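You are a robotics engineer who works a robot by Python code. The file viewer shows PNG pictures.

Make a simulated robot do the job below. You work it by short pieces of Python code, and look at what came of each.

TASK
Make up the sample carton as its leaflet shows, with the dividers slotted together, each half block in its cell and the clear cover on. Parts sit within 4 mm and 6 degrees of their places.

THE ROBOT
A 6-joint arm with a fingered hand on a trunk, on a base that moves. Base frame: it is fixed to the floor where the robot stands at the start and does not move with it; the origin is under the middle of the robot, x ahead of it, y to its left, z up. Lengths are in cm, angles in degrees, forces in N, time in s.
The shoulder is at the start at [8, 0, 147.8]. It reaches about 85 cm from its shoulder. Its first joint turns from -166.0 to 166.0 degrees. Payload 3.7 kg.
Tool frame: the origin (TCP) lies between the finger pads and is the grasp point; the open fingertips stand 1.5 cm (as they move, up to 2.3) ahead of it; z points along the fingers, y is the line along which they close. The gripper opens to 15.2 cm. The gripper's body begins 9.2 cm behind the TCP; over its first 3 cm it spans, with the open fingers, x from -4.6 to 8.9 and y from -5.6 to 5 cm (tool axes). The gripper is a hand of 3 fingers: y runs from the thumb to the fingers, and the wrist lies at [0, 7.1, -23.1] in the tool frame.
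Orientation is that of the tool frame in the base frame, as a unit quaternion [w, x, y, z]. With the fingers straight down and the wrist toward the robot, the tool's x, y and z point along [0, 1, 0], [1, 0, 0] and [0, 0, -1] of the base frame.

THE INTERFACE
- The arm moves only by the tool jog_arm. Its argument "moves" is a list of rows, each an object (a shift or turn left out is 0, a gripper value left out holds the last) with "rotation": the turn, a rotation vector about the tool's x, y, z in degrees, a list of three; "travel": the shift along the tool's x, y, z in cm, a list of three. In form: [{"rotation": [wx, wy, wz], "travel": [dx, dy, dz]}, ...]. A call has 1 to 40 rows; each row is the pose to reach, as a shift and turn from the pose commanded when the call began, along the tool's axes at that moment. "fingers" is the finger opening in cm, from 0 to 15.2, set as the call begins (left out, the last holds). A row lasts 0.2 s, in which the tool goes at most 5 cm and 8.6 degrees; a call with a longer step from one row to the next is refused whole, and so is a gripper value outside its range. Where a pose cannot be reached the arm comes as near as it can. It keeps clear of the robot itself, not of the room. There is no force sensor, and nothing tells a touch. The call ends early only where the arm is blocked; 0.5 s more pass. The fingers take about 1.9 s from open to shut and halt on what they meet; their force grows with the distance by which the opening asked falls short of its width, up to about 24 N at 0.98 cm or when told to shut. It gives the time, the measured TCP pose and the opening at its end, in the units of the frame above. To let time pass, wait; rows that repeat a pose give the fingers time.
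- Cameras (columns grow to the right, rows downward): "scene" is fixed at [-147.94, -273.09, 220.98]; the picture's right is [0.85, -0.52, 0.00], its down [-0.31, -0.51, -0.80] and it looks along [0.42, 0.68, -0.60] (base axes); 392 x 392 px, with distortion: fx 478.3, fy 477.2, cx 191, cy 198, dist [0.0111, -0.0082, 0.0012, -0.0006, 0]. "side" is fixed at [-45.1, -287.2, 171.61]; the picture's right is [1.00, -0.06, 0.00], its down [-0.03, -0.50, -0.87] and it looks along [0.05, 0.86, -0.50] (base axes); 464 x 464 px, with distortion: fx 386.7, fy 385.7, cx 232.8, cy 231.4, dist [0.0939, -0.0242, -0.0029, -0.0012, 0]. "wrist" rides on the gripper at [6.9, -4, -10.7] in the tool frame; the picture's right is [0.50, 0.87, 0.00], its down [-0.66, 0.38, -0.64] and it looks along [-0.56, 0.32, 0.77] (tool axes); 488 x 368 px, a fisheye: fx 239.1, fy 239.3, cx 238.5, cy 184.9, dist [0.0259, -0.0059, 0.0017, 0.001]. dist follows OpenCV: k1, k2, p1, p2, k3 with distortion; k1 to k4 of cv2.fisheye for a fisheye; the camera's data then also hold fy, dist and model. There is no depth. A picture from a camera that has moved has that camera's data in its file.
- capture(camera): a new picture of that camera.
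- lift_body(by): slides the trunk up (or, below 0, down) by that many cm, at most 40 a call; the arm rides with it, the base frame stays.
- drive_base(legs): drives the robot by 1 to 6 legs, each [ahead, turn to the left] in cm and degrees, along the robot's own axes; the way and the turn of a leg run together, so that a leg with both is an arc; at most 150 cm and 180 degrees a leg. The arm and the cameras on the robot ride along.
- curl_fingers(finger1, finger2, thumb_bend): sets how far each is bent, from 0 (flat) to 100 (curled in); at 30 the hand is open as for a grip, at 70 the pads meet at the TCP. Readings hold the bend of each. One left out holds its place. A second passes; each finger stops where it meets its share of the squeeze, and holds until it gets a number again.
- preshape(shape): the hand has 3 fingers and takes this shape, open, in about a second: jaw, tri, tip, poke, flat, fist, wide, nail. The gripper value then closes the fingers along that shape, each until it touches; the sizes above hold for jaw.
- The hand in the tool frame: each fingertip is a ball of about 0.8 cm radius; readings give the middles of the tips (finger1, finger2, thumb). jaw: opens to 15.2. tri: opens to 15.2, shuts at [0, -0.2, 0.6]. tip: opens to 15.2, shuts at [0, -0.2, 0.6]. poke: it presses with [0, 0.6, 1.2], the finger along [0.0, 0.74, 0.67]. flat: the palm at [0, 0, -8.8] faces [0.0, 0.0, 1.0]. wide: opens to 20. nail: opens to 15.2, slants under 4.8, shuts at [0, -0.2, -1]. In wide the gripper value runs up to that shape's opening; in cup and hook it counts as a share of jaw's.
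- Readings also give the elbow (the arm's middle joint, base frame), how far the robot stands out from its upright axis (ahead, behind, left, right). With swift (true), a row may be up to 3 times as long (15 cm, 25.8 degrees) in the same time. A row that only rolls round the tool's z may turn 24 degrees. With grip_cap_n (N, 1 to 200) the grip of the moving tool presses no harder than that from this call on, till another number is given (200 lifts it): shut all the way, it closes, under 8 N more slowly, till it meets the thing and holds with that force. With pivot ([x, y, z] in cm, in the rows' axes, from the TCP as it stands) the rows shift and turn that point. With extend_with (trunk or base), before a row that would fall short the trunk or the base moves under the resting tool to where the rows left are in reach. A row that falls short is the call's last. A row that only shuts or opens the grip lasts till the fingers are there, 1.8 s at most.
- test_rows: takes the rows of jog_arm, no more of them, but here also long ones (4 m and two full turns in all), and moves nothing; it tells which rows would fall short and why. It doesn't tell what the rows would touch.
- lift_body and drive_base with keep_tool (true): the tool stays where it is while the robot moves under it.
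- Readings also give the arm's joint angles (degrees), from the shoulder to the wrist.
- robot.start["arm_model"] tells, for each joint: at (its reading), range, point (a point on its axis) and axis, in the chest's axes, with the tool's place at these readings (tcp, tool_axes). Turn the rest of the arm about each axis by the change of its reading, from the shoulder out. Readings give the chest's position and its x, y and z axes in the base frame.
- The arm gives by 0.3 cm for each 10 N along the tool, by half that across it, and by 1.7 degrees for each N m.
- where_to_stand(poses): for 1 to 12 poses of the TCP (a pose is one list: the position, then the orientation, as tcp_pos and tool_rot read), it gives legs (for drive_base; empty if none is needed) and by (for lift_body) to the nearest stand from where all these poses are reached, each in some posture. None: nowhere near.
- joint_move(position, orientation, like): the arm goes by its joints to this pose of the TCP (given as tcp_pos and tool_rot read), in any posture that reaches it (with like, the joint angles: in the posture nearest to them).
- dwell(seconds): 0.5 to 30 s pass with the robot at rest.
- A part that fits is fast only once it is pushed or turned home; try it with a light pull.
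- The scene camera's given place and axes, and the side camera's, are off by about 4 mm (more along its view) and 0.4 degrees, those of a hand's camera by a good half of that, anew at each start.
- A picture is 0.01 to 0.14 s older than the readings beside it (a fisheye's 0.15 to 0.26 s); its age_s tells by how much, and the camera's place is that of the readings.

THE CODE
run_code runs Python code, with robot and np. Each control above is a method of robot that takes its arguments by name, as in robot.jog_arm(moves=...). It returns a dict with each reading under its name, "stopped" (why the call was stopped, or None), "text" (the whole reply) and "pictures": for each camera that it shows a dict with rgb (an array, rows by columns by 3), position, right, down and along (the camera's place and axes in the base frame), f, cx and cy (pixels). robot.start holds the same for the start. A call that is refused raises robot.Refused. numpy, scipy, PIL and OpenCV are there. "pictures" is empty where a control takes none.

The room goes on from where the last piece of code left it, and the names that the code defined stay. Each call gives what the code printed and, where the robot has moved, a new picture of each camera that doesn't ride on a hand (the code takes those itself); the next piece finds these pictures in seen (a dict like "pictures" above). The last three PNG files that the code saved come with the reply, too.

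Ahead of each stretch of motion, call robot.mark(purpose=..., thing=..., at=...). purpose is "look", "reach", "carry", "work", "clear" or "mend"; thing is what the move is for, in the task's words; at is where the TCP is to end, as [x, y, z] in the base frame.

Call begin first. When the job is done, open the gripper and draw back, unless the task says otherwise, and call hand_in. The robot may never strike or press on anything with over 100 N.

Request:
begin()

```text
The code runs in /workdir/runs/start0.
t: 0.0
tcp_pos: [18.46, -46.45, 102.51]
tool_rot: [0.001, 0.707, 0.707, 0.001]
opening: 15.2
shape: jaw
bend: [30.0, 30.0, 30.0]
fingertips: [[7.29, 4.12, 0.53], [-7.27, 4.21, 0.65], [0.02, -8.44, 0.63]]
joint angles: [69.3, 37.1, 0.0, 66.8, -41.1, -113.9, -83.2]
elbow: [16.35, -21.92, 122.92]
trunk travel left (down, up): [-83.9, 0.1]
robot x, y, heading: [-0.32, -0.2, -0.0]
stands out: [31.0, 26.8, 30.4, 55.0]
chest position: [0.09, 0.1, 147.79]
chest axes: [[1.0, 0.0, 0.0], [0.0, 1.0, 0.0002], [0.0, -0.0002, 1.0]]
at 0 s; pictures: scene, side
```

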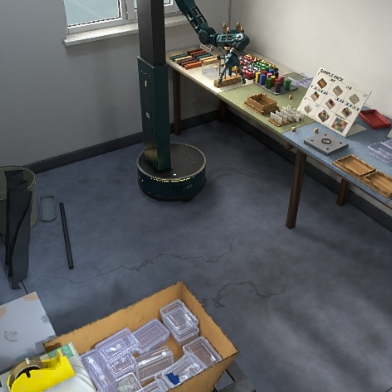

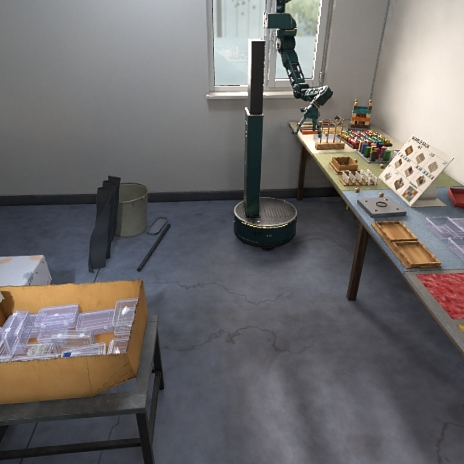

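```python
from PIL import Image
import cv2
print(robot.start.keys())
print(robot.start['arm_model'])
for k,p in robot.start['pictures'].items():
    print(k,{a:b for a,b in p.items() if a!='rgb'})
def up(img,box,s,name):
    x0,y0,x1,y1=box
    im=Image.fromarray(img[y0:y1,x0:x1]).resize(((x1-x0)*s,(y1-y0)*s),Image.LANCZOS)
    im.save(name)
P=robot.start['pictures']
up(P['scene']['rgb'],(190,20,392,200),5,'a.png')
up(P['side']['rgb'],(280,80,464,280),5,'b.png')
w=robot.capture(camera='wrist')
print(w['text'])
Image.fromarray(w['pictures']['wrist']['rgb']).resize((976,736),Image.LANCZOS).save('c.png')
```

```text
dict_keys(['stopped', 'text', 't', 'tcp_pos', 'tool_rot', 'opening', 'shape', 'bend', 'fingertips', 'joint angles', 'elbow', 'trunk travel left (down, up)', 'robot x, y, heading', 'stands out', 'chest position', 'chest axes', 'pictures', 'arm_model'])
{'at': [69.31, 37.11, 0.0, 66.81, -41.1, -113.88, -83.2], 'range': [[-164.0, 164.0], [-66.0, 124.0], [0.0, 0.0], [2.0, 147.0], [-164.0, 164.0], [-115.0, 55.0], [-172.0, 172.0]], 'point': [[8.0, 0.03, 9.83], [8.0, 0.02, 0.01], [10.18, -5.76, -8.16], [16.27, -21.86, -25.09], [19.44, -30.25, -26.48], [25.54, -46.41, -22.2], [21.04, -46.41, -27.56]], 'axis': [[0.0, -0.0002, -1.0], [-0.9355, -0.3534, 0.0001], [0.0, 0.0, 0.0], [-0.9355, -0.3534, 0.0001], [0.343, -0.908, 0.2407], [-0.7608, -0.1182, 0.6381], [-0.6426, 0.0001, -0.7662]], 'slides': [False, False, False, False, False, False, False], 'tcp': [18.47, -46.41, -45.26], 'tool_axes': [[0.0001, 1.0, 0.0], [1.0, -0.0001, 0.0002], [0.0002, 0.0, -1.0]]}
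scene {'position': array([-147.94, -273.09,  220.98]), 'right': array([ 0.8527, -0.5224,  0.    ]), 'down': array([-0.3115, -0.5085, -0.8027]), 'along': array([ 0.4194,  0.6845, -0.5963]), 'f': 478.3, 'cx': 191.0, 'cy': 198.0, 'fy': 477.2, 'dist': array([ 0.0111, -0.0082,  0.0012, -0.0006,  0.    ]), 'model': 'radial', 'age_s': 0.037}
wrist {'position': array([ 14.51, -39.34, 113.24]), 'right': array([8.659e-01, 5.003e-01, 2.000e-04]), 'down': array([ 0.383 , -0.6632,  0.6431]), 'along': array([ 0.3218, -0.5567, -0.7659]), 'f': 239.1, 'cx': 238.5, 'cy': 184.9, 'fy': 239.3, 'dist': array([ 0.0259, -0.0059,  0.0017,  0.001 ]), 'model': 'fisheye', 'age_s': 0.188}
side {'position': array([ -45.1 , -287.2 ,  171.61]), 'right': array([ 0.998 , -0.0632,  0.    ]), 'down': array([-0.0317, -0.5006, -0.8651]), 'along': array([ 0.0547,  0.8634, -0.5016]), 'f': 386.7, 'cx': 232.8, 'cy': 231.4, 'fy': 385.7, 'dist': array([ 0.0939, -0.0242, -0.0029, -0.0012,  0.    ]), 'model': 'radial', 'age_s': 0.057}
taken
at 0 s; pictures: a.png, b.png, c.png
```

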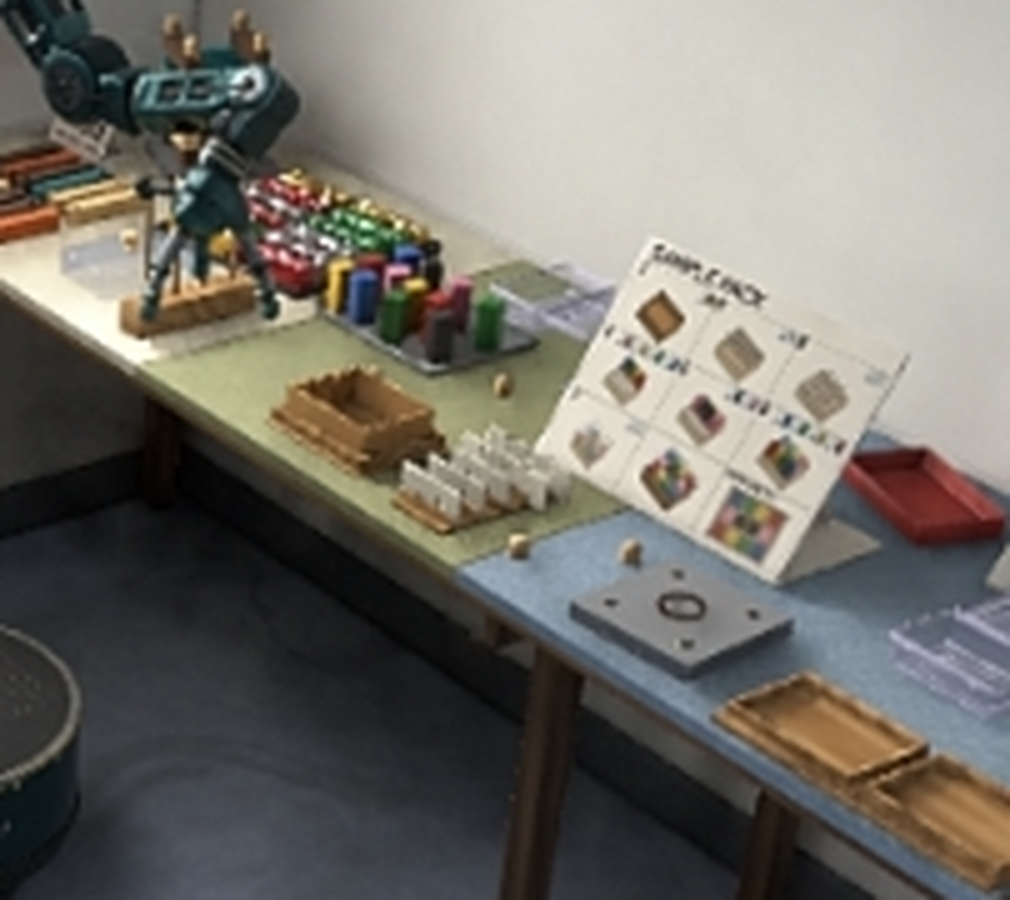

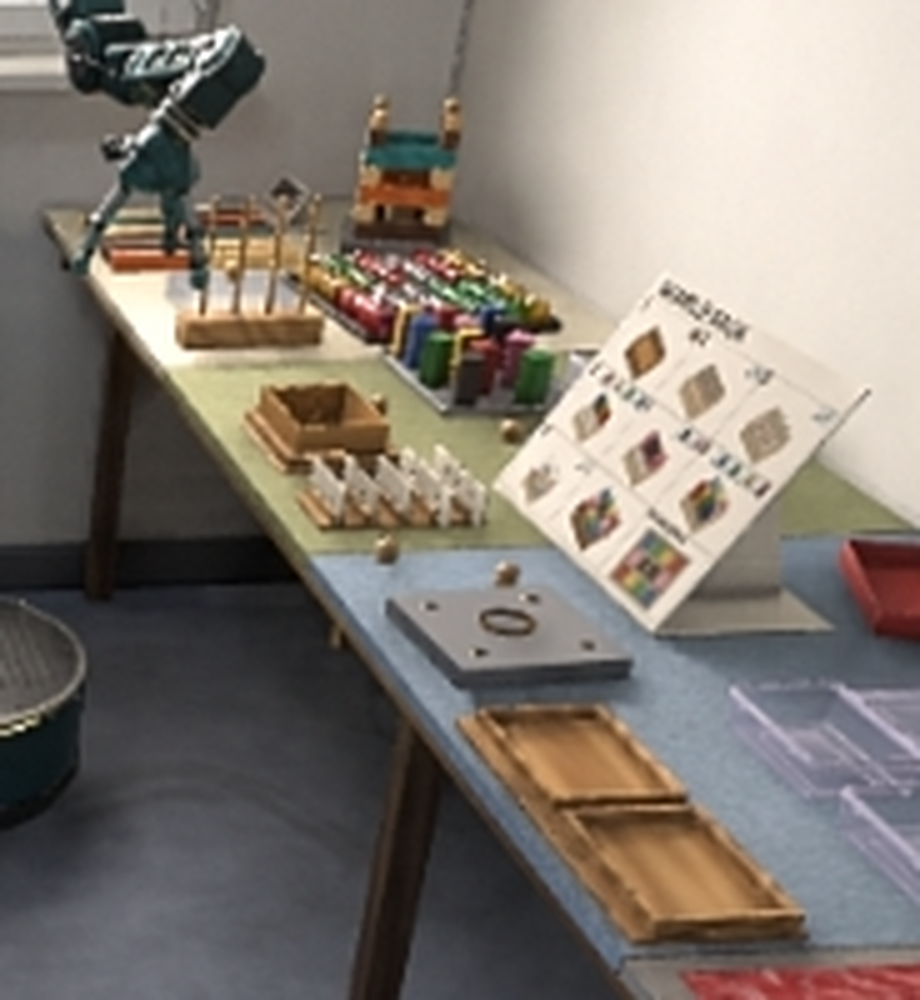

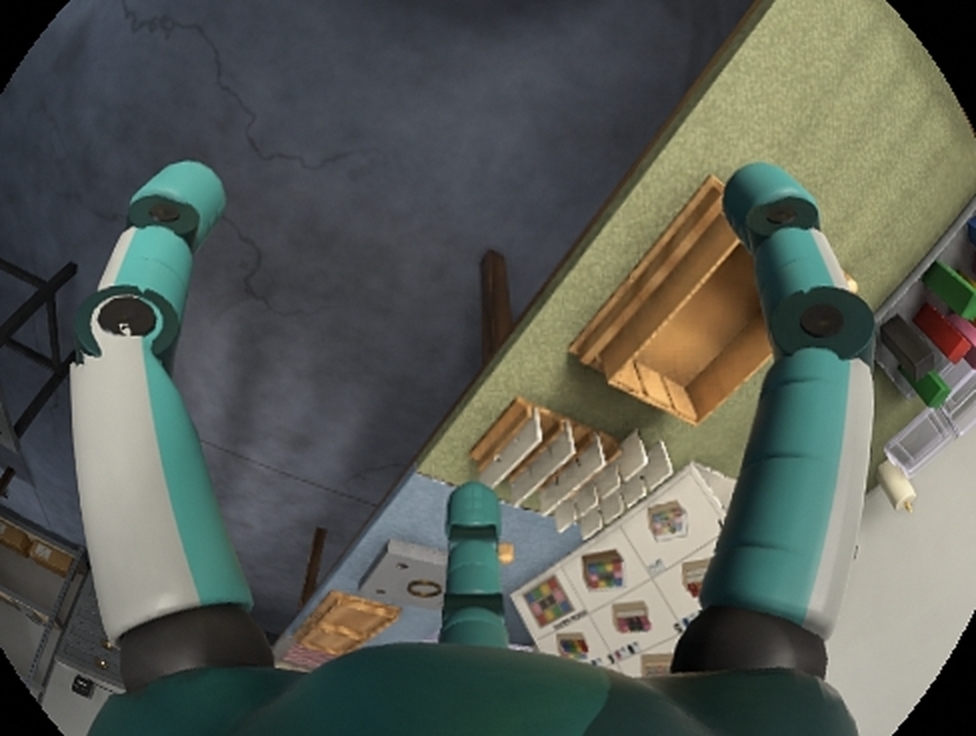

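```python
from scipy.spatial.transform import Rotation as Rot
import pickle, os
def Kmat(c): return np.array([[c['f'],0,c['cx']],[0,c['fy'],c['cy']],[0,0,1.]])
def Rc(c):
    M=np.array([c['right'],c['down'],c['along']],float)
    u,s,vt=np.linalg.svd(M); return u@vt
def proj(c,X):
    X=np.atleast_2d(np.array(X,float)); Y=(X-c['position'])@Rc(c).T
    if c['model']=='fisheye':
        r=np.hypot(Y[:,0],Y[:,1]); th=np.arctan2(r,Y[:,2]); k=c['dist']
        td=th*(1+k[0]*th**2+k[1]*th**4+k[2]*th**6+k[3]*th**8)
        s=td/np.maximum(r,1e-9)
        return np.c_[c['f']*Y[:,0]*s+c['cx'],c['fy']*Y[:,1]*s+c['cy']]
    p,_=cv2.projectPoints(Y.reshape(-1,1,3),np.zeros(3),np.zeros(3),Kmat(c),np.array(c['dist'],float))
    return p.reshape(-1,2)
def ray(c,uv):
    uv=np.atleast_2d(np.array(uv,float))
    if c['model']=='fisheye':
        x=(uv[:,0]-c['cx'])/c['f']; y=(uv[:,1]-c['cy'])/c['fy']; td=np.hypot(x,y); th=td.copy(); k=c['dist']
        for i in range(20):
            th=td/(1+k[0]*th**2+k[1]*th**4+k[2]*th**6+k[3]*th**8)
        s=np.sin(th)/np.maximum(td,1e-9)
        d=np.c_[x*s,y*s,np.cos(th)]
    else:
        n=cv2.undistortPoints(uv.reshape(-1,1,2),Kmat(c),np.array(c['dist'],float)).reshape(-1,2)
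        d=np.c_[n,np.ones(len(n))]; d/=np.linalg.norm(d,axis=1)[:,None]
    return d@Rc(c)
def onz(c,uv,z):
    d=ray(c,uv); t=(z-c['position'][2])/d[:,2]; return c['position']+d*t[:,None]
def tri(obs):
    A=np.zeros((3,3)); b=np.zeros(3)
    for c,uv in obs:
        d=ray(c,uv)[0]; M=np.eye(3)-np.outer(d,d); A+=M; b+=M@c['position']
    X=np.linalg.solve(A,b)
    return X,[np.round(proj(c,X)[0]-uv,1) for c,uv in obs]
np.set_printoptions(precision=2,suppress=True)
S=P['scene']; D=P['side']; W0=w['pictures']['wrist']
def sc(x,y): return np.array([190+x/5-0.4,20+y/5-0.4])
def sd(x,y): return np.array([280+x/5-0.4,80+y/5-0.4])
def wr(x,y): return np.array([x/2-0.25,y/2-0.25])
print('table seam front',tri([(S,sc(458,570)),(D,sd(310,556)),(W0,wr(415,473))]))
print('leaflet left low',tri([(S,sc(533,447)),(D,sd(494,487)),(W0,wr(692,463))]))
print('leaflet right low',tri([(S,sc(776,583)),(D,sd(655,632)),(W0,wr(510,595))]))
print('leaflet left top',tri([(S,sc(648,236)),(D,sd(665,273))]))
print('leaflet right top',tri([(S,sc(908,355)),(D,sd(868,392))]))
print('carton',tri([(S,sc(358,440)),(D,sd(302,428)),(W0,wr(609,380))]))
print('carton2',tri([(S,sc(436,410)),(D,sd(388,425)),(W0,wr(696,423))]))
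print('green blk',tri([(S,sc(488,302)),(D,sd(537,355))]))
def rect(c,x0,x1,y0,y1,z,ppc,name=None):
    # top view: image up = +x, image left = +y
    xs=np.arange(x1,x0,-1/ppc); ys=np.arange(y1,y0,-1/ppc)
    XX,YY=np.meshgrid(xs,ys,indexing='ij')
    uv=proj(c,np.c_[XX.ravel(),YY.ravel(),np.full(XX.size,z)]).reshape(XX.shape+(2,)).astype(np.float32)
    im=cv2.remap(c['rgb'],uv[...,0],uv[...,1],cv2.INTER_CUBIC)
    if name: Image.fromarray(im).save(name)
    return im
```

```text
table seam front (array([ 31.63, -83.07,  78.47]), [array([-1.5,  1.7]), array([ 0.4, -0.7]), array([2. , 3.4])])
leaflet left low (array([ 60.41, -64.36,  79.03]), [array([-1. ,  2.5]), array([ 0.6, -1.4]), array([2. , 2.6])])
leaflet right low (array([  60.73, -106.86,   79.24]), [array([-1.3,  2.2]), array([ 0.6, -0.8]), array([1.3, 2.4])])
leaflet left top (array([ 75.52, -64.23, 105.3 ]), [array([-0.8,  1.7]), array([ 1.2, -1.8])])
leaflet right top (array([  75.54, -106.81,  105.36]), [array([-0.7,  1.5]), array([ 1.3, -1.7])])
carton (array([ 37.6 , -56.38,  83.8 ]), [array([-0.3,  0.8]), array([-0.2, -0.2]), array([1.9, 2.3])])
carton2 (array([ 49.28, -56.37,  84.18]), [array([-1.7,  2.1]), array([ 1. , -0.8]), array([2.2, 4.3])])
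green blk (array([ 75.88, -36.4 ,  86.37]), [array([-0.6,  1.6]), array([ 1. , -1.6])])
at 0 s; pictures: none, as the robot has not moved
```

```python
def plane(c,o,ex,ey,wd,ht,ppc,name=None,interp=cv2.INTER_CUBIC):
    us=np.arange(0,wd,1/ppc); vs=np.arange(0,ht,1/ppc)
    VV,UU=np.meshgrid(vs,us,indexing='ij')
    X=np.array(o)+UU.reshape(-1,1)*np.array(ex)+VV.reshape(-1,1)*np.array(ey)
    uv=proj(c,X).reshape(UU.shape+(2,)).astype(np.float32)
    im=cv2.remap(c['rgb'],uv[...,0],uv[...,1],interp)
    if name: Image.fromarray(im).save(name)
    return im
ey=np.array([60.5-75.5,0,79.1-105.3]); L=np.linalg.norm(ey); ey/=L
ims=[plane(c,np.array([75.5,-62,105.3])-2*ey,[0,-1,0],ey,47,L+4,14) for c in (S,D,W0)]
Image.fromarray(np.vstack(ims)).save('a.png')
rect(W0,25,100,-110,-10,79,10,'b.png')
rect(S,25,100,-110,-10,79,10,'c.png');
```

```text
at 0 s; pictures: a.png, b.png, c.png
```

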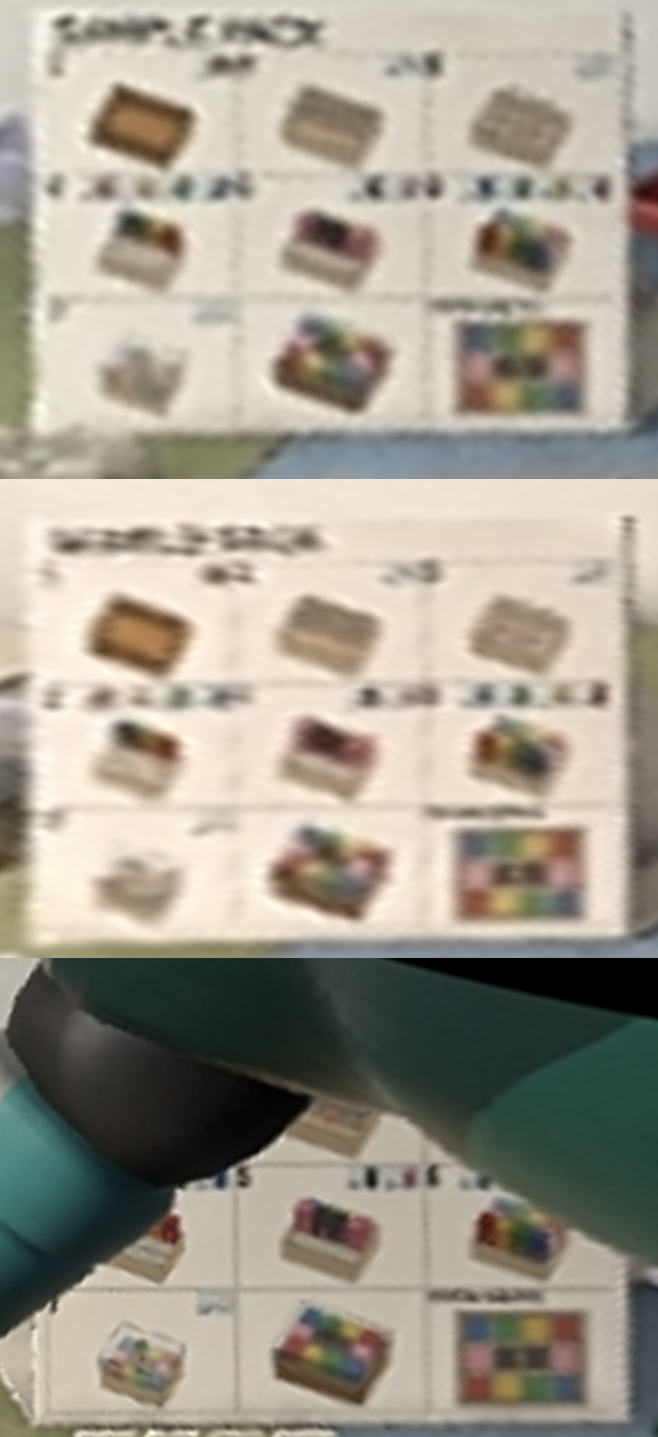

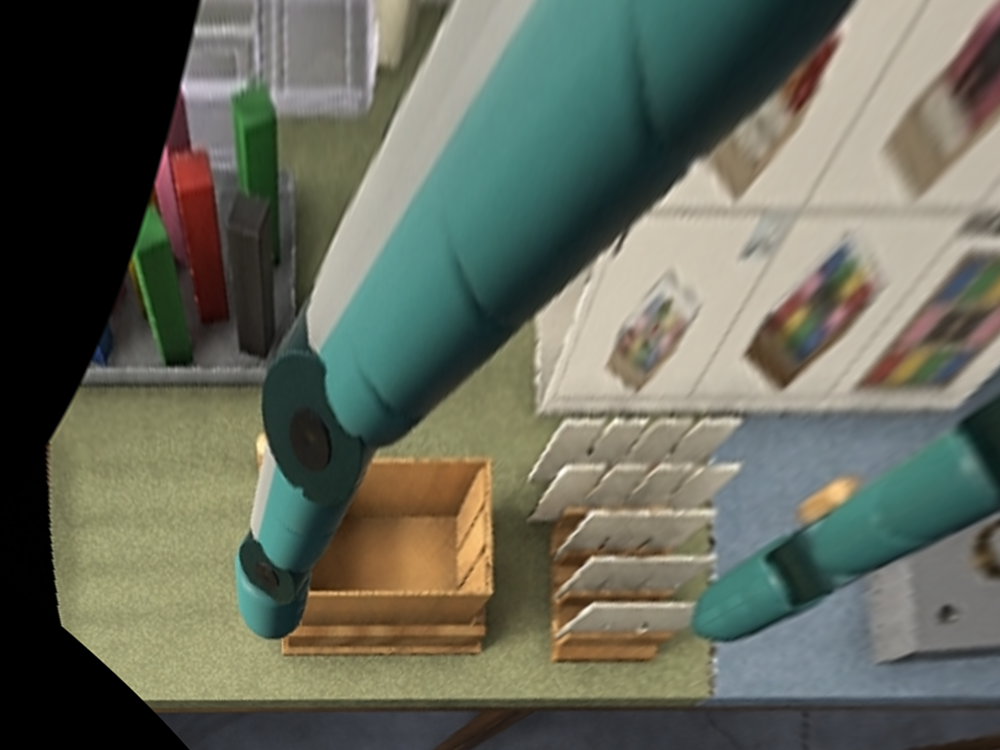

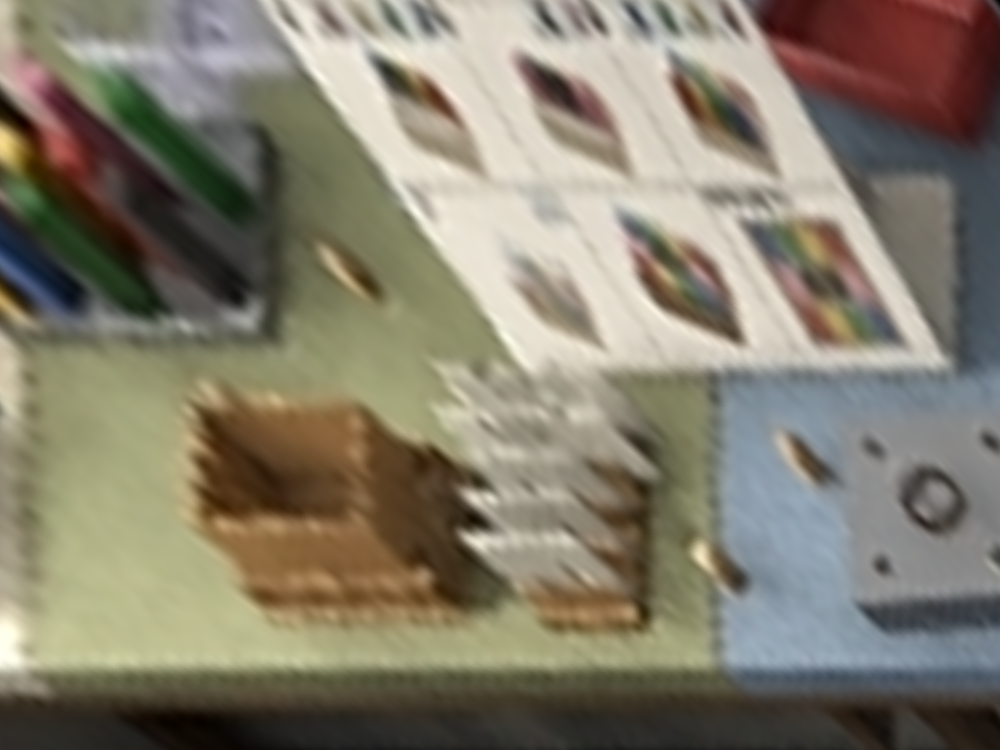

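```python
up(P['scene']['rgb'],(100,0,392,260),4,'a.png')
up(P['side']['rgb'],(200,0,464,320),4,'b.png')
print('leg1',tri([(S,np.array([291.5,226])),(D,np.array([351.5,299]))]))
print('leg2',tri([(S,np.array([178,134])),(D,np.array([300,200]))]))
AM=robot.start['arm_model']
AT=np.array(AM['at']); PT=np.array(AM['point']); AX=np.array(AM['axis']); RNG=np.array(AM['range'])
T0=np.eye(4); T0[:3,:3]=Rot.from_matrix(np.array(AM['tool_axes']).T).as_matrix(); T0[:3,3]=AM['tcp']
JI=[0,1,3,4,5,6]
def fk(q,full=False):
    T=np.eye(4); pts=[]
    for i in JI:
        pts.append(T[:3,:3]@PT[i]+T[:3,3])
        R=Rot.from_rotvec(AX[i]/np.linalg.norm(AX[i])*np.radians(q[i]-AT[i])).as_matrix()
        M=np.eye(4); M[:3,:3]=R; M[:3,3]=PT[i]-R@PT[i]
        T=T@M
    return (T@T0,np.array(pts)) if full else T@T0
print(fk(AT,True))
q=AT.copy(); q[[0,1,3,4,5,6]]=0
print(fk(q,True))
```

```text
leg1 (array([ 46.97, -90.14,   3.33]), [array([-0.2,  1.8]), array([ 0.7, -1.7])])
leg2 (array([47.46, 69.76,  0.79]), [array([-0.3,  1.7]), array([ 0.7, -1.5])])
(array([[  0.  ,   1.  ,   0.  ,  18.47],
       [  1.  ,  -0.  ,  -0.  , -46.41],
       [  0.  ,   0.  ,  -1.  , -45.26],
       [  0.  ,   0.  ,   0.  ,   1.  ]]), array([[  8.  ,   0.03,   9.83],
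       [  8.  ,   0.02,   0.01],
       [ 16.27, -21.86, -25.09],
       [ 19.44, -30.25, -26.48],
       [ 25.54, -46.41, -22.2 ],
       [ 21.04, -46.41, -27.56]]))
(array([[ -0.  ,   0.77,   0.64,  17.4 ],
       [  1.  ,   0.  ,  -0.  ,   0.01],
       [ -0.  ,   0.64,  -0.77, -82.5 ],
       [  0.  ,   0.  ,   0.  ,   1.  ]]), array([[  8.  ,   0.03,   9.83],
       [  8.01,   0.03,   0.01],
       [ 11.51,   0.02, -34.12],
       [  8.  ,   0.02, -42.49],
       [  8.  ,   0.02, -60.29],
       [  8.  ,   0.01, -67.28]]))
at 0 s; pictures: a.png, b.png
```

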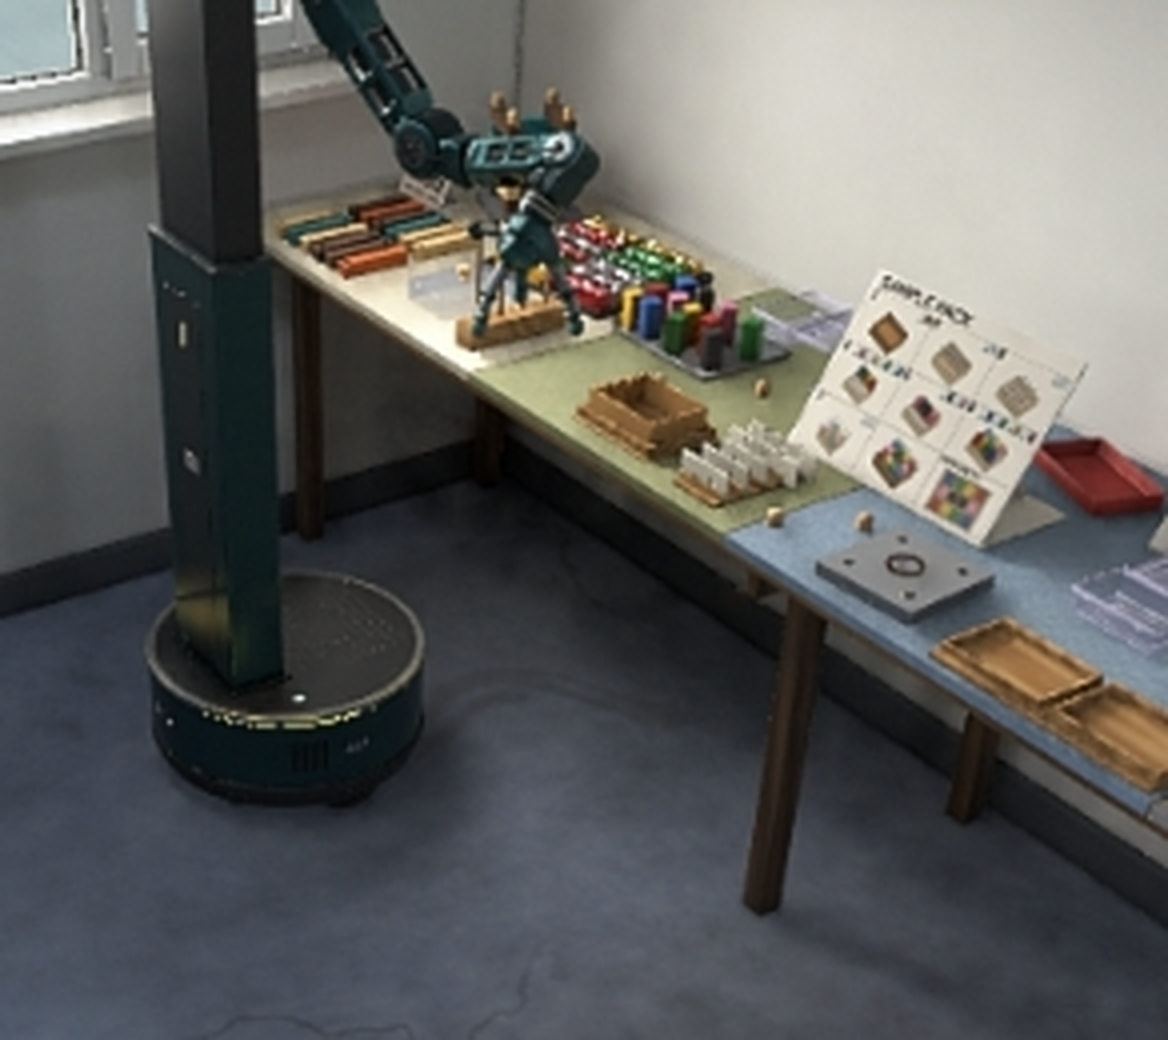

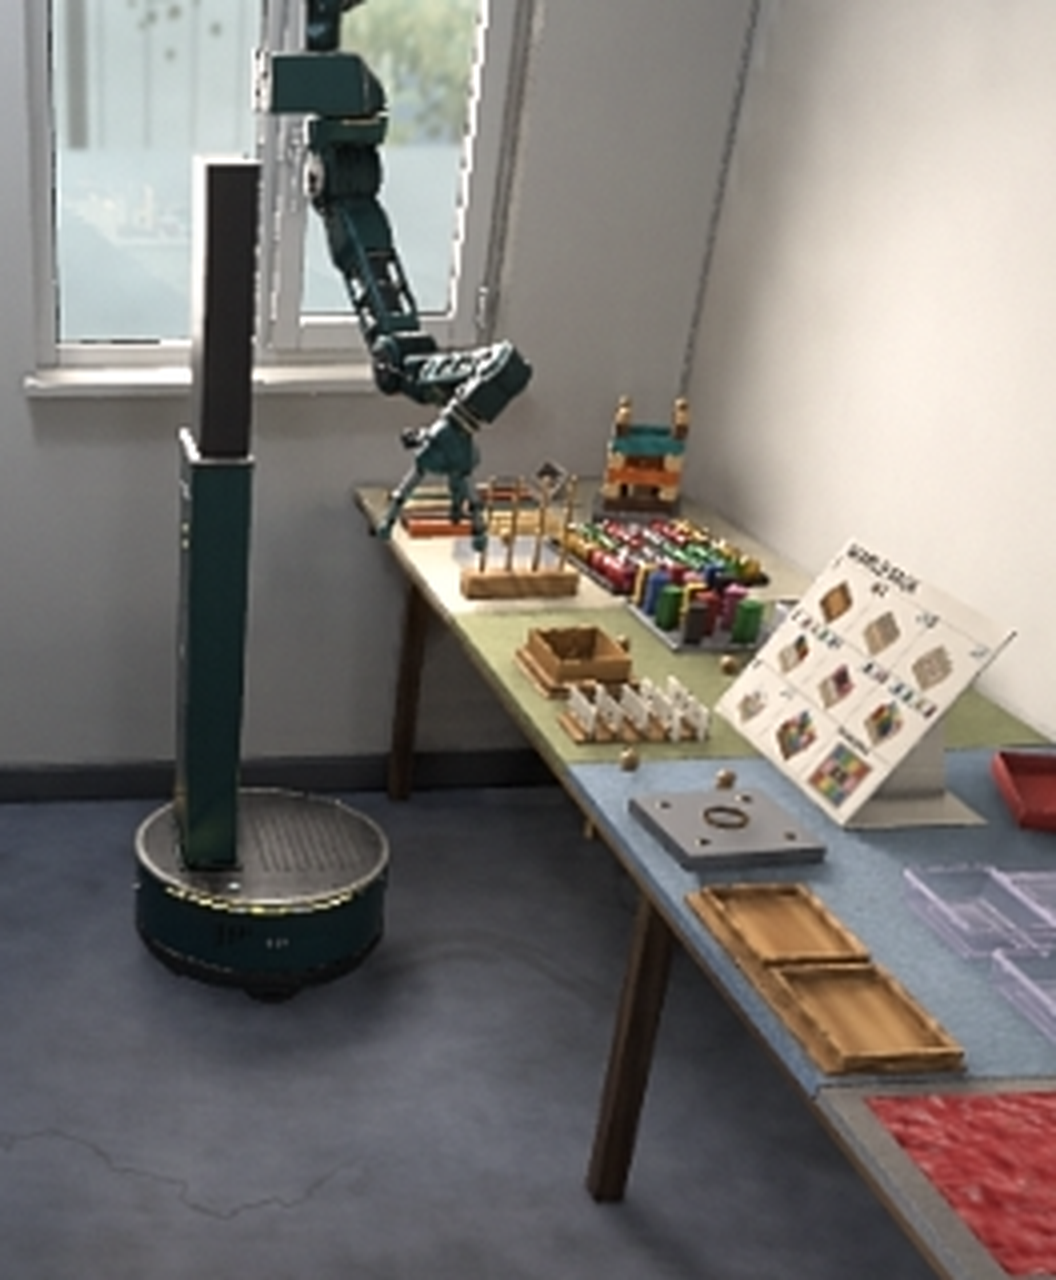

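```python
def Rtool(yaw,tilt=None):
    # yaw: direction (deg) of tool y in the base xy plane; fingers straight down
    y=np.array([np.cos(np.radians(yaw)),np.sin(np.radians(yaw)),0]); z=np.array([0,0,-1.]); R=np.c_[np.cross(y,z),y,z]
    if tilt is not None: R=Rot.from_rotvec(np.radians(tilt)).as_matrix()@R
    return R
Tz,_p=fk(np.zeros(7),True); RZ0=Tz[:3,:3]; WT=RZ0.T@(_p[4]-Tz[:3,3]); print(WT)
# axes at zero
def axes_at(q):
    T=np.eye(3); out=[]
    for i in JI:
        out.append(T@AX[i]); T=T@Rot.from_rotvec(AX[i]/np.linalg.norm(AX[i])*np.radians(q[i]-AT[i])).as_matrix()
    return np.array(out)
print(axes_at(np.zeros(7)))
L1=np.hypot(3.5,34.13); A1=np.arctan2(3.5,34.13); L2=np.hypot(3.51,26.17); A2=-np.arctan2(3.51,26.17)
def wrap(a): return (a+180)%360-180
def ik(p,R,base):
    bx,by,h,cz=base
    Rb=Rot.from_euler('z',h,degrees=True).as_matrix()
    pl=Rb.T@(np.array(p)-[bx,by,cz]); Rl=Rb.T@R
    wv=pl+Rl@WT-[8,0,0]; sols=[]
    for sg in (1,-1):
        az=np.arctan2(sg*wv[1],sg*wv[0]); r=sg*np.hypot(wv[0],wv[1]); d=np.linalg.norm(wv)
        c=(d*d-L1*L1-L2*L2)/(2*L1*L2)
        if abs(c)>1: continue
        e=np.arccos(c); ph=np.arctan2(r,-wv[2])-np.arctan2(L2*np.sin(e),L1+L2*np.cos(e))
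        q2=ph-A1; q4=e+A1-A2
        R3=Rot.from_euler('z',az).as_matrix()@Rot.from_euler('y',-(q2+q4)).as_matrix()
        M=R3.T@Rl@RZ0.T
        a,b,g=Rot.from_matrix(M).as_euler('ZYZ',degrees=True)
        for (a_,b_,g_) in ((a,b,g),(a+180,-b,g+180)):
            q=np.array([-np.degrees(az),np.degrees(q2),0,np.degrees(q4),wrap(-a_),-b_,wrap(-g_)])
            m=min(np.min((q-RNG[:,0])[JI]),np.min((RNG[:,1]-q)[JI]))
            sols.append((m,q))
    return sols
print(ik([18.46,-46.45,102.51],Rtool(0),(0,0,0,147.79)))
up(P['scene']['rgb'],(270,55,330,105),16,'a.png')
up(W0['rgb'],(420,110,488,270),7,'b.png')
```

```text
[  0.     7.07 -23.06]
[[ 0. -0. -1.]
 [ 0. -1.  0.]
 [ 0. -1.  0.]
 [-0. -0. -1.]
 [ 0. -1.  0.]
 [-0. -0. -1.]]
[(np.float64(1.1412072980634491), array([  69.32,   37.14,    0.  ,   66.75,  -41.09, -113.86,  -83.18])), (np.float64(-58.85879270193655), array([ 69.32,  37.14,   0.  ,  66.75, 138.91, 113.86,  96.82])), (np.float64(-28.635303951361337), array([-110.68,  -94.64,    0.  ,   66.75,  132.93,  -55.19,  -32.21])), (np.float64(-28.635303951361337), array([-110.68,  -94.64,    0.  ,   66.75,  -47.07,   55.19,  147.79]))]
at 0 s; pictures: a.png, b.png
```

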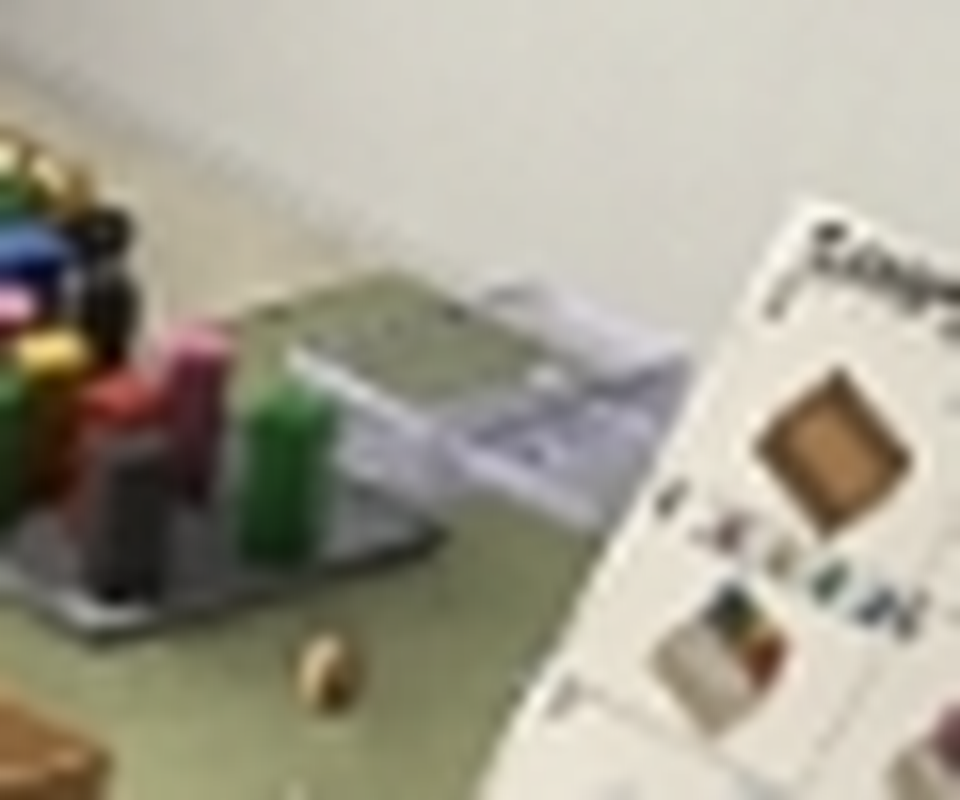

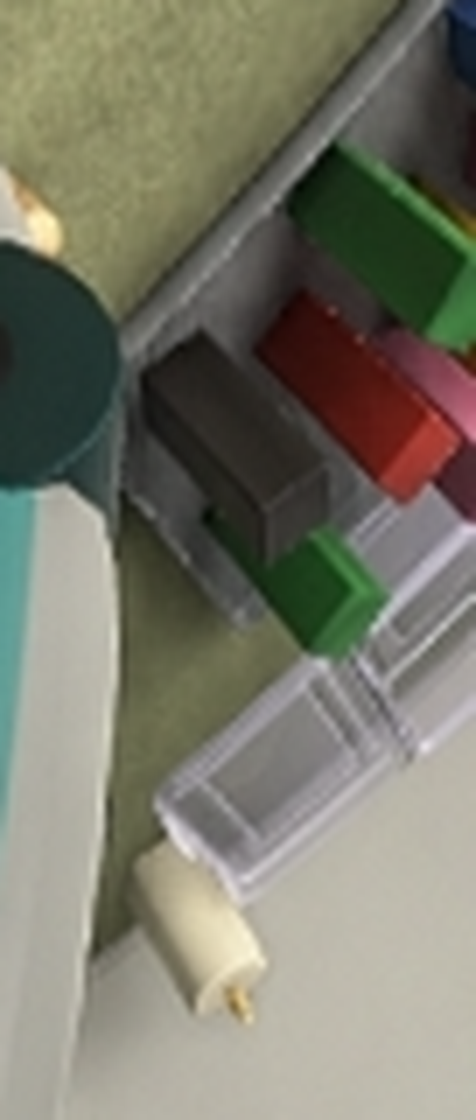

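```python
up(P['scene']['rgb'],(190,50,260,100),14,'a.png')
up(P['side']['rgb'],(300,115,370,165),14,'b.png')
# average several stills to cut the grain
def avg(cam,n=8):
    ps=[robot.capture(camera=cam)['pictures'][cam] for i in range(n)]
    c=dict(ps[-1]); c['rgb']=np.clip(np.mean([p['rgb'].astype(float) for p in ps],0)+0.5,0,255).astype(np.uint8); c['std']=np.std([p['rgb'].astype(float) for p in ps],0).mean()
    return c
Wa=avg('wrist'); print(Wa['std'])
ey=np.array([60.5-75.5,0,79.1-105.3]); L=np.linalg.norm(ey); ey/=L
plane(Wa,np.array([75.5,-62,105.3])+8*ey,[0,-1,0],ey,47,L-6,26,'c.png',cv2.INTER_LANCZOS4)
print('bead',tri([(S,sc(129,238)),(D,sd(232,270))]))
print('bead2',tri([(S,sc(502,385)),(D,sd(510,430))]))
print('bead3',tri([(S,sc(518,545)),(D,sd(386,550))]))
print('bead4',tri([(S,sc(630,550)),(D,sd(506,574))]))
print('bead5',tri([(W0,wr(848,282)),(D,sd(378,403))]))
```

```text
5.168576121159532
bead (array([47.76, 12.07, 85.18]), [array([-0.5,  1.7]), array([ 0.8, -1.5])])
bead2 (array([ 68.26, -49.27,  80.72]), [array([-0.5,  1.5]), array([ 0.9, -1.5])])
bead3 (array([ 39.74, -85.2 ,  80.55]), [array([-0.5,  1.8]), array([ 1. , -1.7])])
bead4 (array([ 50.24, -93.45,  80.8 ]), [array([-0.5,  1.6]), array([ 1. , -1.6])])
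bead5 (array([ 54.88, -36.21,  79.09]), [array([0.5, 0.5]), array([-0.2,  0.2])])
at 0 s; pictures: a.png, b.png, c.png
```

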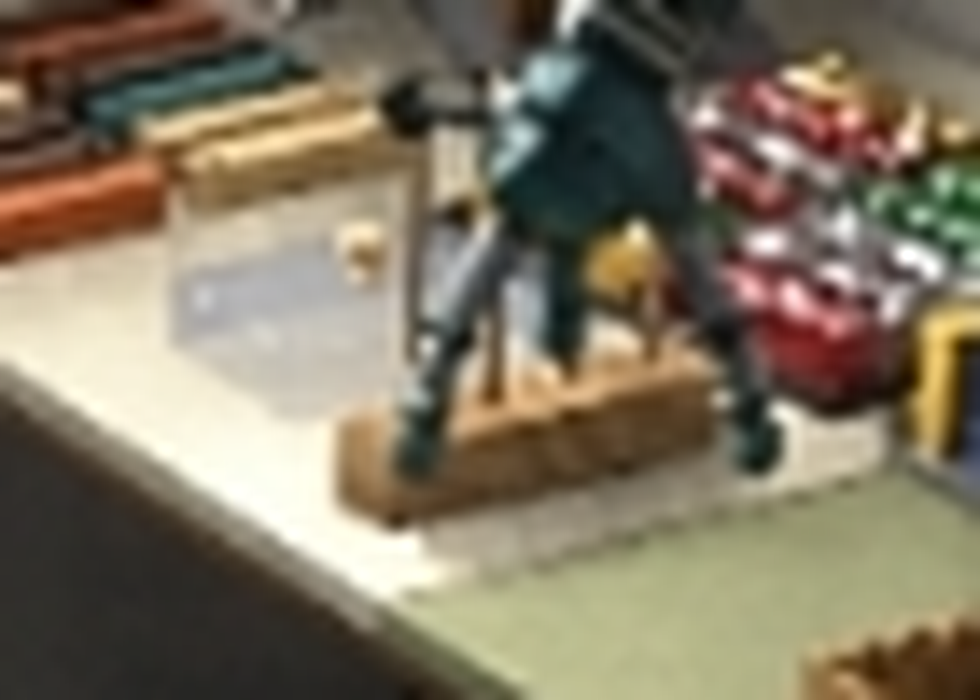

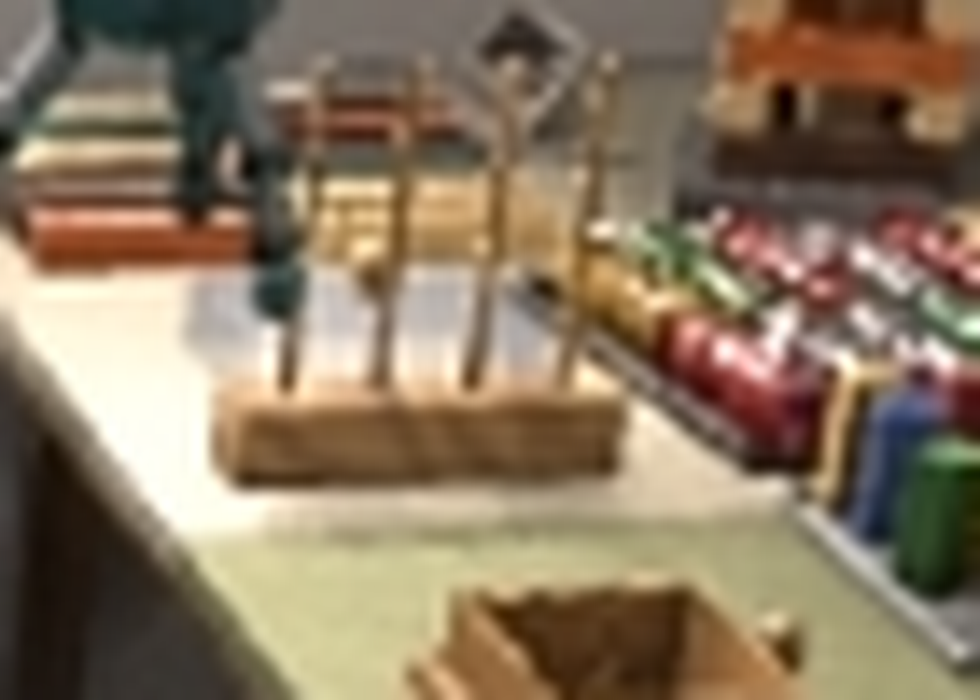

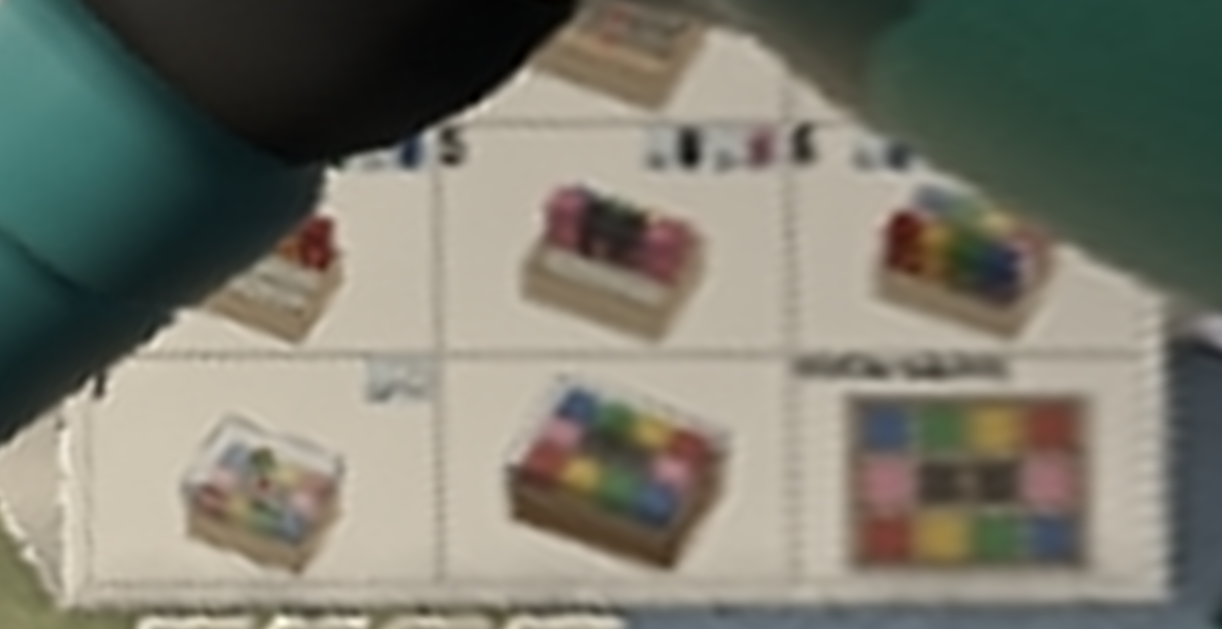

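```python
def ikb(p,R,base):
    s=ik(p,R,base)
    if not s: return -99,None
    return s[0]
spots={'rack_far':([54,-70,83],[180]),'rack_near':([37,-70,83],[180]),'carton':([43,-48,85],[90,135,180,225,270]),'cartonhi':([43,-48,96],[90,180,270]),
 'tray1':([78,-12,85],[90,180,270]),'tray2':([78,-36,85],[90,180,270]),'tray3':([65,-25,95],[90,180,270]),'cover':([48,12,85],[90,180,270]),'coverhi':([48,12,103],[180,270])}
for base in [(12,-35,0,147.8),(20,-35,0,147.8),(20,-28,-45,147.8),(20,-28,-45,140),(25,-25,-45,147.8),(15,-25,-45,140)]:
    print(base)
    for k,(p,ys) in spots.items():
        out=[]
        for y in ys:
            m,q=ikb(p,Rtool(y),base); out.append((y,round(float(m)),None if q is None else [int(q[3]),int(q[5])]))
        print('  ',k,out)
```

```text
(12, -35, 0, 147.8)
   rack_far [(180, -99, None)]
   rack_near [(180, 45, [62, -69])]
   carton [(90, 38, [94, -77]), (135, 21, [100, -47]), (180, 42, [99, -55]), (225, 28, [92, -86]), (270, 4, [82, -110])]
   cartonhi [(90, 19, [119, -96]), (180, 23, [123, -77]), (270, -16, [107, -130])]
   tray1 [(90, -99, None), (180, -99, None), (270, -99, None)]
   tray2 [(90, -99, None), (180, -99, None), (270, -99, None)]
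   tray3 [(90, 12, [56, -103]), (180, 8, [85, -63]), (270, 23, [68, -91])]
   cover [(90, -99, None), (180, -99, None), (270, -99, None)]
   coverhi [(180, 31, [60, -83]), (270, 27, [70, -73])]
(20, -35, 0, 147.8)
   rack_far [(180, 48, [50, -58])]
   rack_near [(180, 36, [66, -78])]
   carton [(90, 42, [104, -70]), (135, 2, [107, -40]), (180, 42, [105, -64]), (225, 19, [99, -96]), (270, -2, [92, -117])]
   cartonhi [(90, 18, [129, -89]), (180, 17, [130, -83]), (270, -23, [116, -138])]
   tray1 [(90, -99, None), (180, -99, None), (270, -99, None)]
   tray2 [(90, -99, None), (180, -6, [44, -32]), (270, -99, None)]
   tray3 [(90, 1, [81, -114]), (180, 11, [103, -68]), (270, 17, [91, -97])]
   cover [(90, -99, None), (180, -99, None), (270, 32, [33, -34])]
   coverhi [(180, 22, [70, -93]), (270, 17, [84, -76])]
(20, -28, -45, 147.8)
   rack_far [(180, 37, [38, -53])]
   rack_near [(180, 40, [61, -75])]
   carton [(90, 44, [101, -71]), (135, 4, [105, -42]), (180, 44, [102, -62]), (225, 21, [96, -94]), (270, -1, [88, -116])]
   cartonhi [(90, 21, [126, -90]), (180, 20, [127, -82]), (270, -22, [112, -136])]
   tray1 [(90, -99, None), (180, -99, None), (270, -99, None)]
   tray2 [(90, -99, None), (180, -2, [27, -24]), (270, -99, None)]
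   tray3 [(90, 4, [77, -110]), (180, 8, [99, -67]), (270, 17, [85, -97])]
   cover [(90, -99, None), (180, -99, None), (270, 32, [34, -36])]
   coverhi [(180, 23, [73, -92]), (270, 20, [84, -77])]
(20, -28, -45, 140)
   rack_far [(180, 44, [68, -70])]
   rack_near [(180, 25, [83, -89])]
   carton [(90, 27, [119, -84]), (135, 1, [123, -59]), (180, 26, [120, -76]), (225, 8, [113, -107]), (270, -16, [106, -130])]
   cartonhi [(90, 7, [140, -105]), (180, 5, [141, -99]), (270, -34, [125, -149])]
   tray1 [(90, -99, None), (180, 30, [36, -43]), (270, -99, None)]
   tray2 [(90, -99, None), (180, -4, [61, -50]), (270, -99, None)]
   tray3 [(90, -8, [90, -122]), (180, 5, [112, -83]), (270, 5, [98, -109])]
   cover [(90, -99, None), (180, 41, [49, -74]), (270, 29, [64, -57])]
   coverhi [(180, 12, [82, -102]), (270, 16, [93, -90])]
(25, -25, -45, 147.8)
   rack_far [(180, 33, [35, -57])]
   rack_near [(180, 37, [52, -77])]
   carton [(90, 42, [104, -59]), (135, 13, [106, -43]), (180, 41, [102, -74]), (225, 12, [95, -103]), (270, -6, [89, -120])]
   cartonhi [(90, 18, [129, -79]), (180, 20, [126, -93]), (270, -28, [113, -142])]
   tray1 [(90, -99, None), (180, 34, [35, -34]), (270, -99, None)]
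   tray2 [(90, -99, None), (180, 4, [55, -37]), (270, -99, None)]
   tray3 [(90, 1, [92, -113]), (180, 4, [110, -68]), (270, 12, [97, -103])]
   cover [(90, -99, None), (180, 37, [39, -66]), (270, 30, [58, -43])]
   coverhi [(180, 15, [86, -99]), (270, 15, [98, -81])]
(15, -25, -45, 140)
   rack_far [(180, 45, [46, -61])]
   rack_near [(180, 32, [73, -82])]
   carton [(90, 30, [111, -84]), (135, 3, [116, -62]), (180, 33, [113, -75]), (225, 11, [105, -104]), (270, -13, [95, -127])]
   cartonhi [(90, 10, [130, -105]), (180, 14, [133, -97]), (270, -31, [114, -145])]
   tray1 [(90, -99, None), (180, -99, None), (270, -99, None)]
   tray2 [(90, -99, None), (180, 2, [33, -37]), (270, -99, None)]
   tray3 [(90, 0, [79, -115]), (180, 0, [102, -79]), (270, 7, [84, -108])]
   cover [(90, -99, None), (180, 44, [54, -71]), (270, 37, [63, -60])]
   coverhi [(180, 14, [85, -100]), (270, 21, [92, -92])]
at 0 s; pictures: none, as the robot has not moved
```

```python
def marg(p,yaw,sx,sy,cz,branch):
    s=ik(p,Rtool(yaw),(sx-8,sy,0,cz))
    if not s: return -50
    q=s[0][1]
    if np.sign(q[6])!=branch: return -(180-abs(q[6]))-8
    return min(s[0][0],q[3]-22)
def search(poses,branch,czs=(147.8,143,138,133)):
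    res=[]
    for cz in czs:
        for sx in range(-4,42,2):
            for sy in range(-80,0,2):
                m=99
                for p,y in poses:
                    m=min(m,marg(p,y,sx,sy,cz,branch))
                    if m<-10: break
                res.append((round(float(m),1),sx,sy,cz))
    res.sort(reverse=True); return res[:6]
def dposes(ya,yb,yr=None):
    yr=ya if yr is None else yr
    o=[]
    for z in (83,91):
        o+=[([53,-70,z],yr),([37,-70,z],yr),([41.5,-48,z],ya),([45.5,-48,z],ya),([43.5,-44,z],yb),([43.5,-52,z],yb)]
    return o
print('b2',search(dposes(180,270),1))
print('b1',search(dposes(0,90),-1))
print('b1b',search(dposes(180,90),-1))
def bposes(y):
    o=[]
    for z in (85,94):
        o+=[([78,-12,z],y),([78,-36,z],y),([65,-12,z],y),([65,-36,z],y),([39.5,-42,z],y),([39.5,-54,z],y),([47.5,-42,z],y),([47.5,-54,z],y)]
    return o
for y in (0,90,180,270):
    for b in (1,-1): print(y,b,search(bposes(y),b,(147.8,140))[:3])
```

```text
b2 [(2.1, 14, -44, 147.8), (1.9, 12, -44, 147.8), (0.6, 16, -44, 147.8), (0.6, 14, -42, 147.8), (-0.6, 14, -40, 147.8), (-0.6, 8, -44, 143)]
b1 [(-4.8, 40, -32, 147.8), (-6.3, 40, -34, 147.8), (-7.5, 38, -32, 147.8), (-8.1, 40, -36, 147.8), (-9.2, 38, -34, 147.8), (-10.0, 40, -38, 147.8)]
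b1b [(-7.3, 18, -72, 147.8), (-8.0, 18, -70, 147.8), (-8.0, 16, -70, 147.8), (-8.0, 10, -70, 143), (-8.0, 4, -70, 138), (-8.9, 20, -70, 147.8)]
0 1 [(-10.8, 38, -18, 140), (-11.2, 40, -24, 140), (-11.4, 38, -16, 140)]
0 -1 [(-10.8, 38, -6, 140), (-11.4, 38, -8, 140), (-11.8, 38, -10, 140)]
90 1 [(-50.0, 40, -32, 147.8), (-50.0, 40, -34, 147.8), (-50.0, 40, -36, 147.8)]
90 -1 [(1.0, 32, -6, 140), (-0.7, 34, -6, 140), (-0.9, 34, -4, 140)]
180 1 [(3.1, 34, -4, 140), (2.8, 32, -4, 140), (1.4, 36, -4, 140)]
180 -1 [(-10.8, 38, -44, 140), (-11.3, 30, -10, 140), (-11.3, 30, -34, 140)]
270 1 [(-10.0, 36, -26, 147.8), (-10.0, 36, -32, 147.8), (-10.3, 38, -32, 147.8)]
270 -1 [(-50.0, 40, -46, 147.8), (-50.0, 40, -48, 147.8), (-50.0, 40, -50, 147.8)]
at 0 s; pictures: none, as the robot has not moved
```

```python
def sposes(ya,yb):
    o=[]
    for z in (83,90):
        o+=[([45,-70,z],ya),([37,-70,z],ya),([43.5,-44,z],yb),([43.5,-52,z],yb)]
    return o
def lposes(ya,yb):
    o=[]
    for z in (83,90):
        o+=[([53,-70,z],ya),([49,-70,z],ya),([41.5,-48,z],yb),([45.5,-48,z],yb)]
    return o
for ya,yb,b in ((180,270,1),(0,90,-1),(180,90,-1)):
    print('short',ya,yb,search(sposes(ya,yb),b,(147.8,143)))
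for ya,yb,b in ((180,180,1),(0,0,-1),(180,180,-1)):
    print('long',ya,yb,search(lposes(ya,yb),b,(147.8,143)))
for st in [(12,-42),(10,-42),(8,-42),(12,-40),(14,-40)]:
    print(st,[ (cz,round(min(marg(p,y,*st,cz,1) for p,y in lposes(180,180)),1),round(min(marg(p,y,*st,cz,1) for p,y in sposes(180,270)),1)) for cz in (147.8,145,142,139)])
```

```text
short 180 270 [(25.3, 30, -60, 147.8), (25.2, 24, -62, 147.8), (25.0, 28, -60, 147.8), (24.6, 26, -62, 147.8), (24.2, 28, -62, 147.8), (24.1, 30, -62, 147.8)]
short 0 90 [(14.6, 38, -30, 147.8), (12.2, 38, -32, 147.8), (11.4, 40, -34, 147.8), (11.3, 36, -32, 147.8), (11.1, 40, -32, 147.8), (10.5, 36, -26, 143)]
short 180 90 [(-5.4, 18, -72, 147.8), (-7.4, 20, -72, 147.8), (-7.4, 20, -74, 147.8), (-7.7, 12, -72, 143), (-8.0, 20, -70, 147.8), (-8.0, 18, -70, 147.8)]
long 180 180 [(29.1, 30, -34, 147.8), (29.0, 26, -36, 147.8), (28.8, 24, -38, 147.8), (28.6, 32, -34, 147.8), (28.1, 28, -36, 147.8), (27.6, 26, -38, 147.8)]
long 0 0 [(-3.0, 40, -32, 147.8), (-4.6, 40, -34, 147.8), (-5.7, 38, -32, 147.8), (-6.3, 40, -36, 147.8), (-7.3, 38, -34, 147.8), (-8.1, 40, -38, 147.8)]
long 180 180 [(25.7, 30, -80, 147.8), (25.6, 28, -80, 147.8), (23.5, 30, -78, 147.8), (23.4, 32, -80, 147.8), (23.1, 32, -78, 147.8), (22.7, 26, -80, 147.8)]
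(12, -42) [(147.8, np.float64(-2.9), np.float64(4.1)), (145, np.float64(5.9), np.float64(-0.7)), (142, np.float64(4.8), np.float64(-5.6)), (139, np.float64(3.8), np.float64(-10.2))]
(10, -42) [(147.8, -50, np.float64(6.0)), (145, np.float64(5.0), np.float64(1.2)), (142, np.float64(4.0), np.float64(-3.7)), (139, np.float64(3.0), np.float64(-8.3))]
(8, -42) [(147.8, -50, np.float64(8.1)), (145, -50, np.float64(3.1)), (142, np.float64(3.3), np.float64(-1.8)), (139, np.float64(2.4), np.float64(-6.4))]
(12, -40) [(147.8, -50, np.float64(3.0)), (145, np.float64(10.2), np.float64(-1.8)), (142, np.float64(8.8), np.float64(-6.8)), (139, np.float64(7.5), np.float64(-11.4))]
(14, -40) [(147.8, np.float64(0.9), np.float64(1.2)), (145, np.float64(11.6), np.float64(-3.7)), (142, np.float64(10.1), np.float64(-8.6)), (139, np.float64(8.6), np.float64(-13.3))]
at 0 s; pictures: none, as the robot has not moved
```

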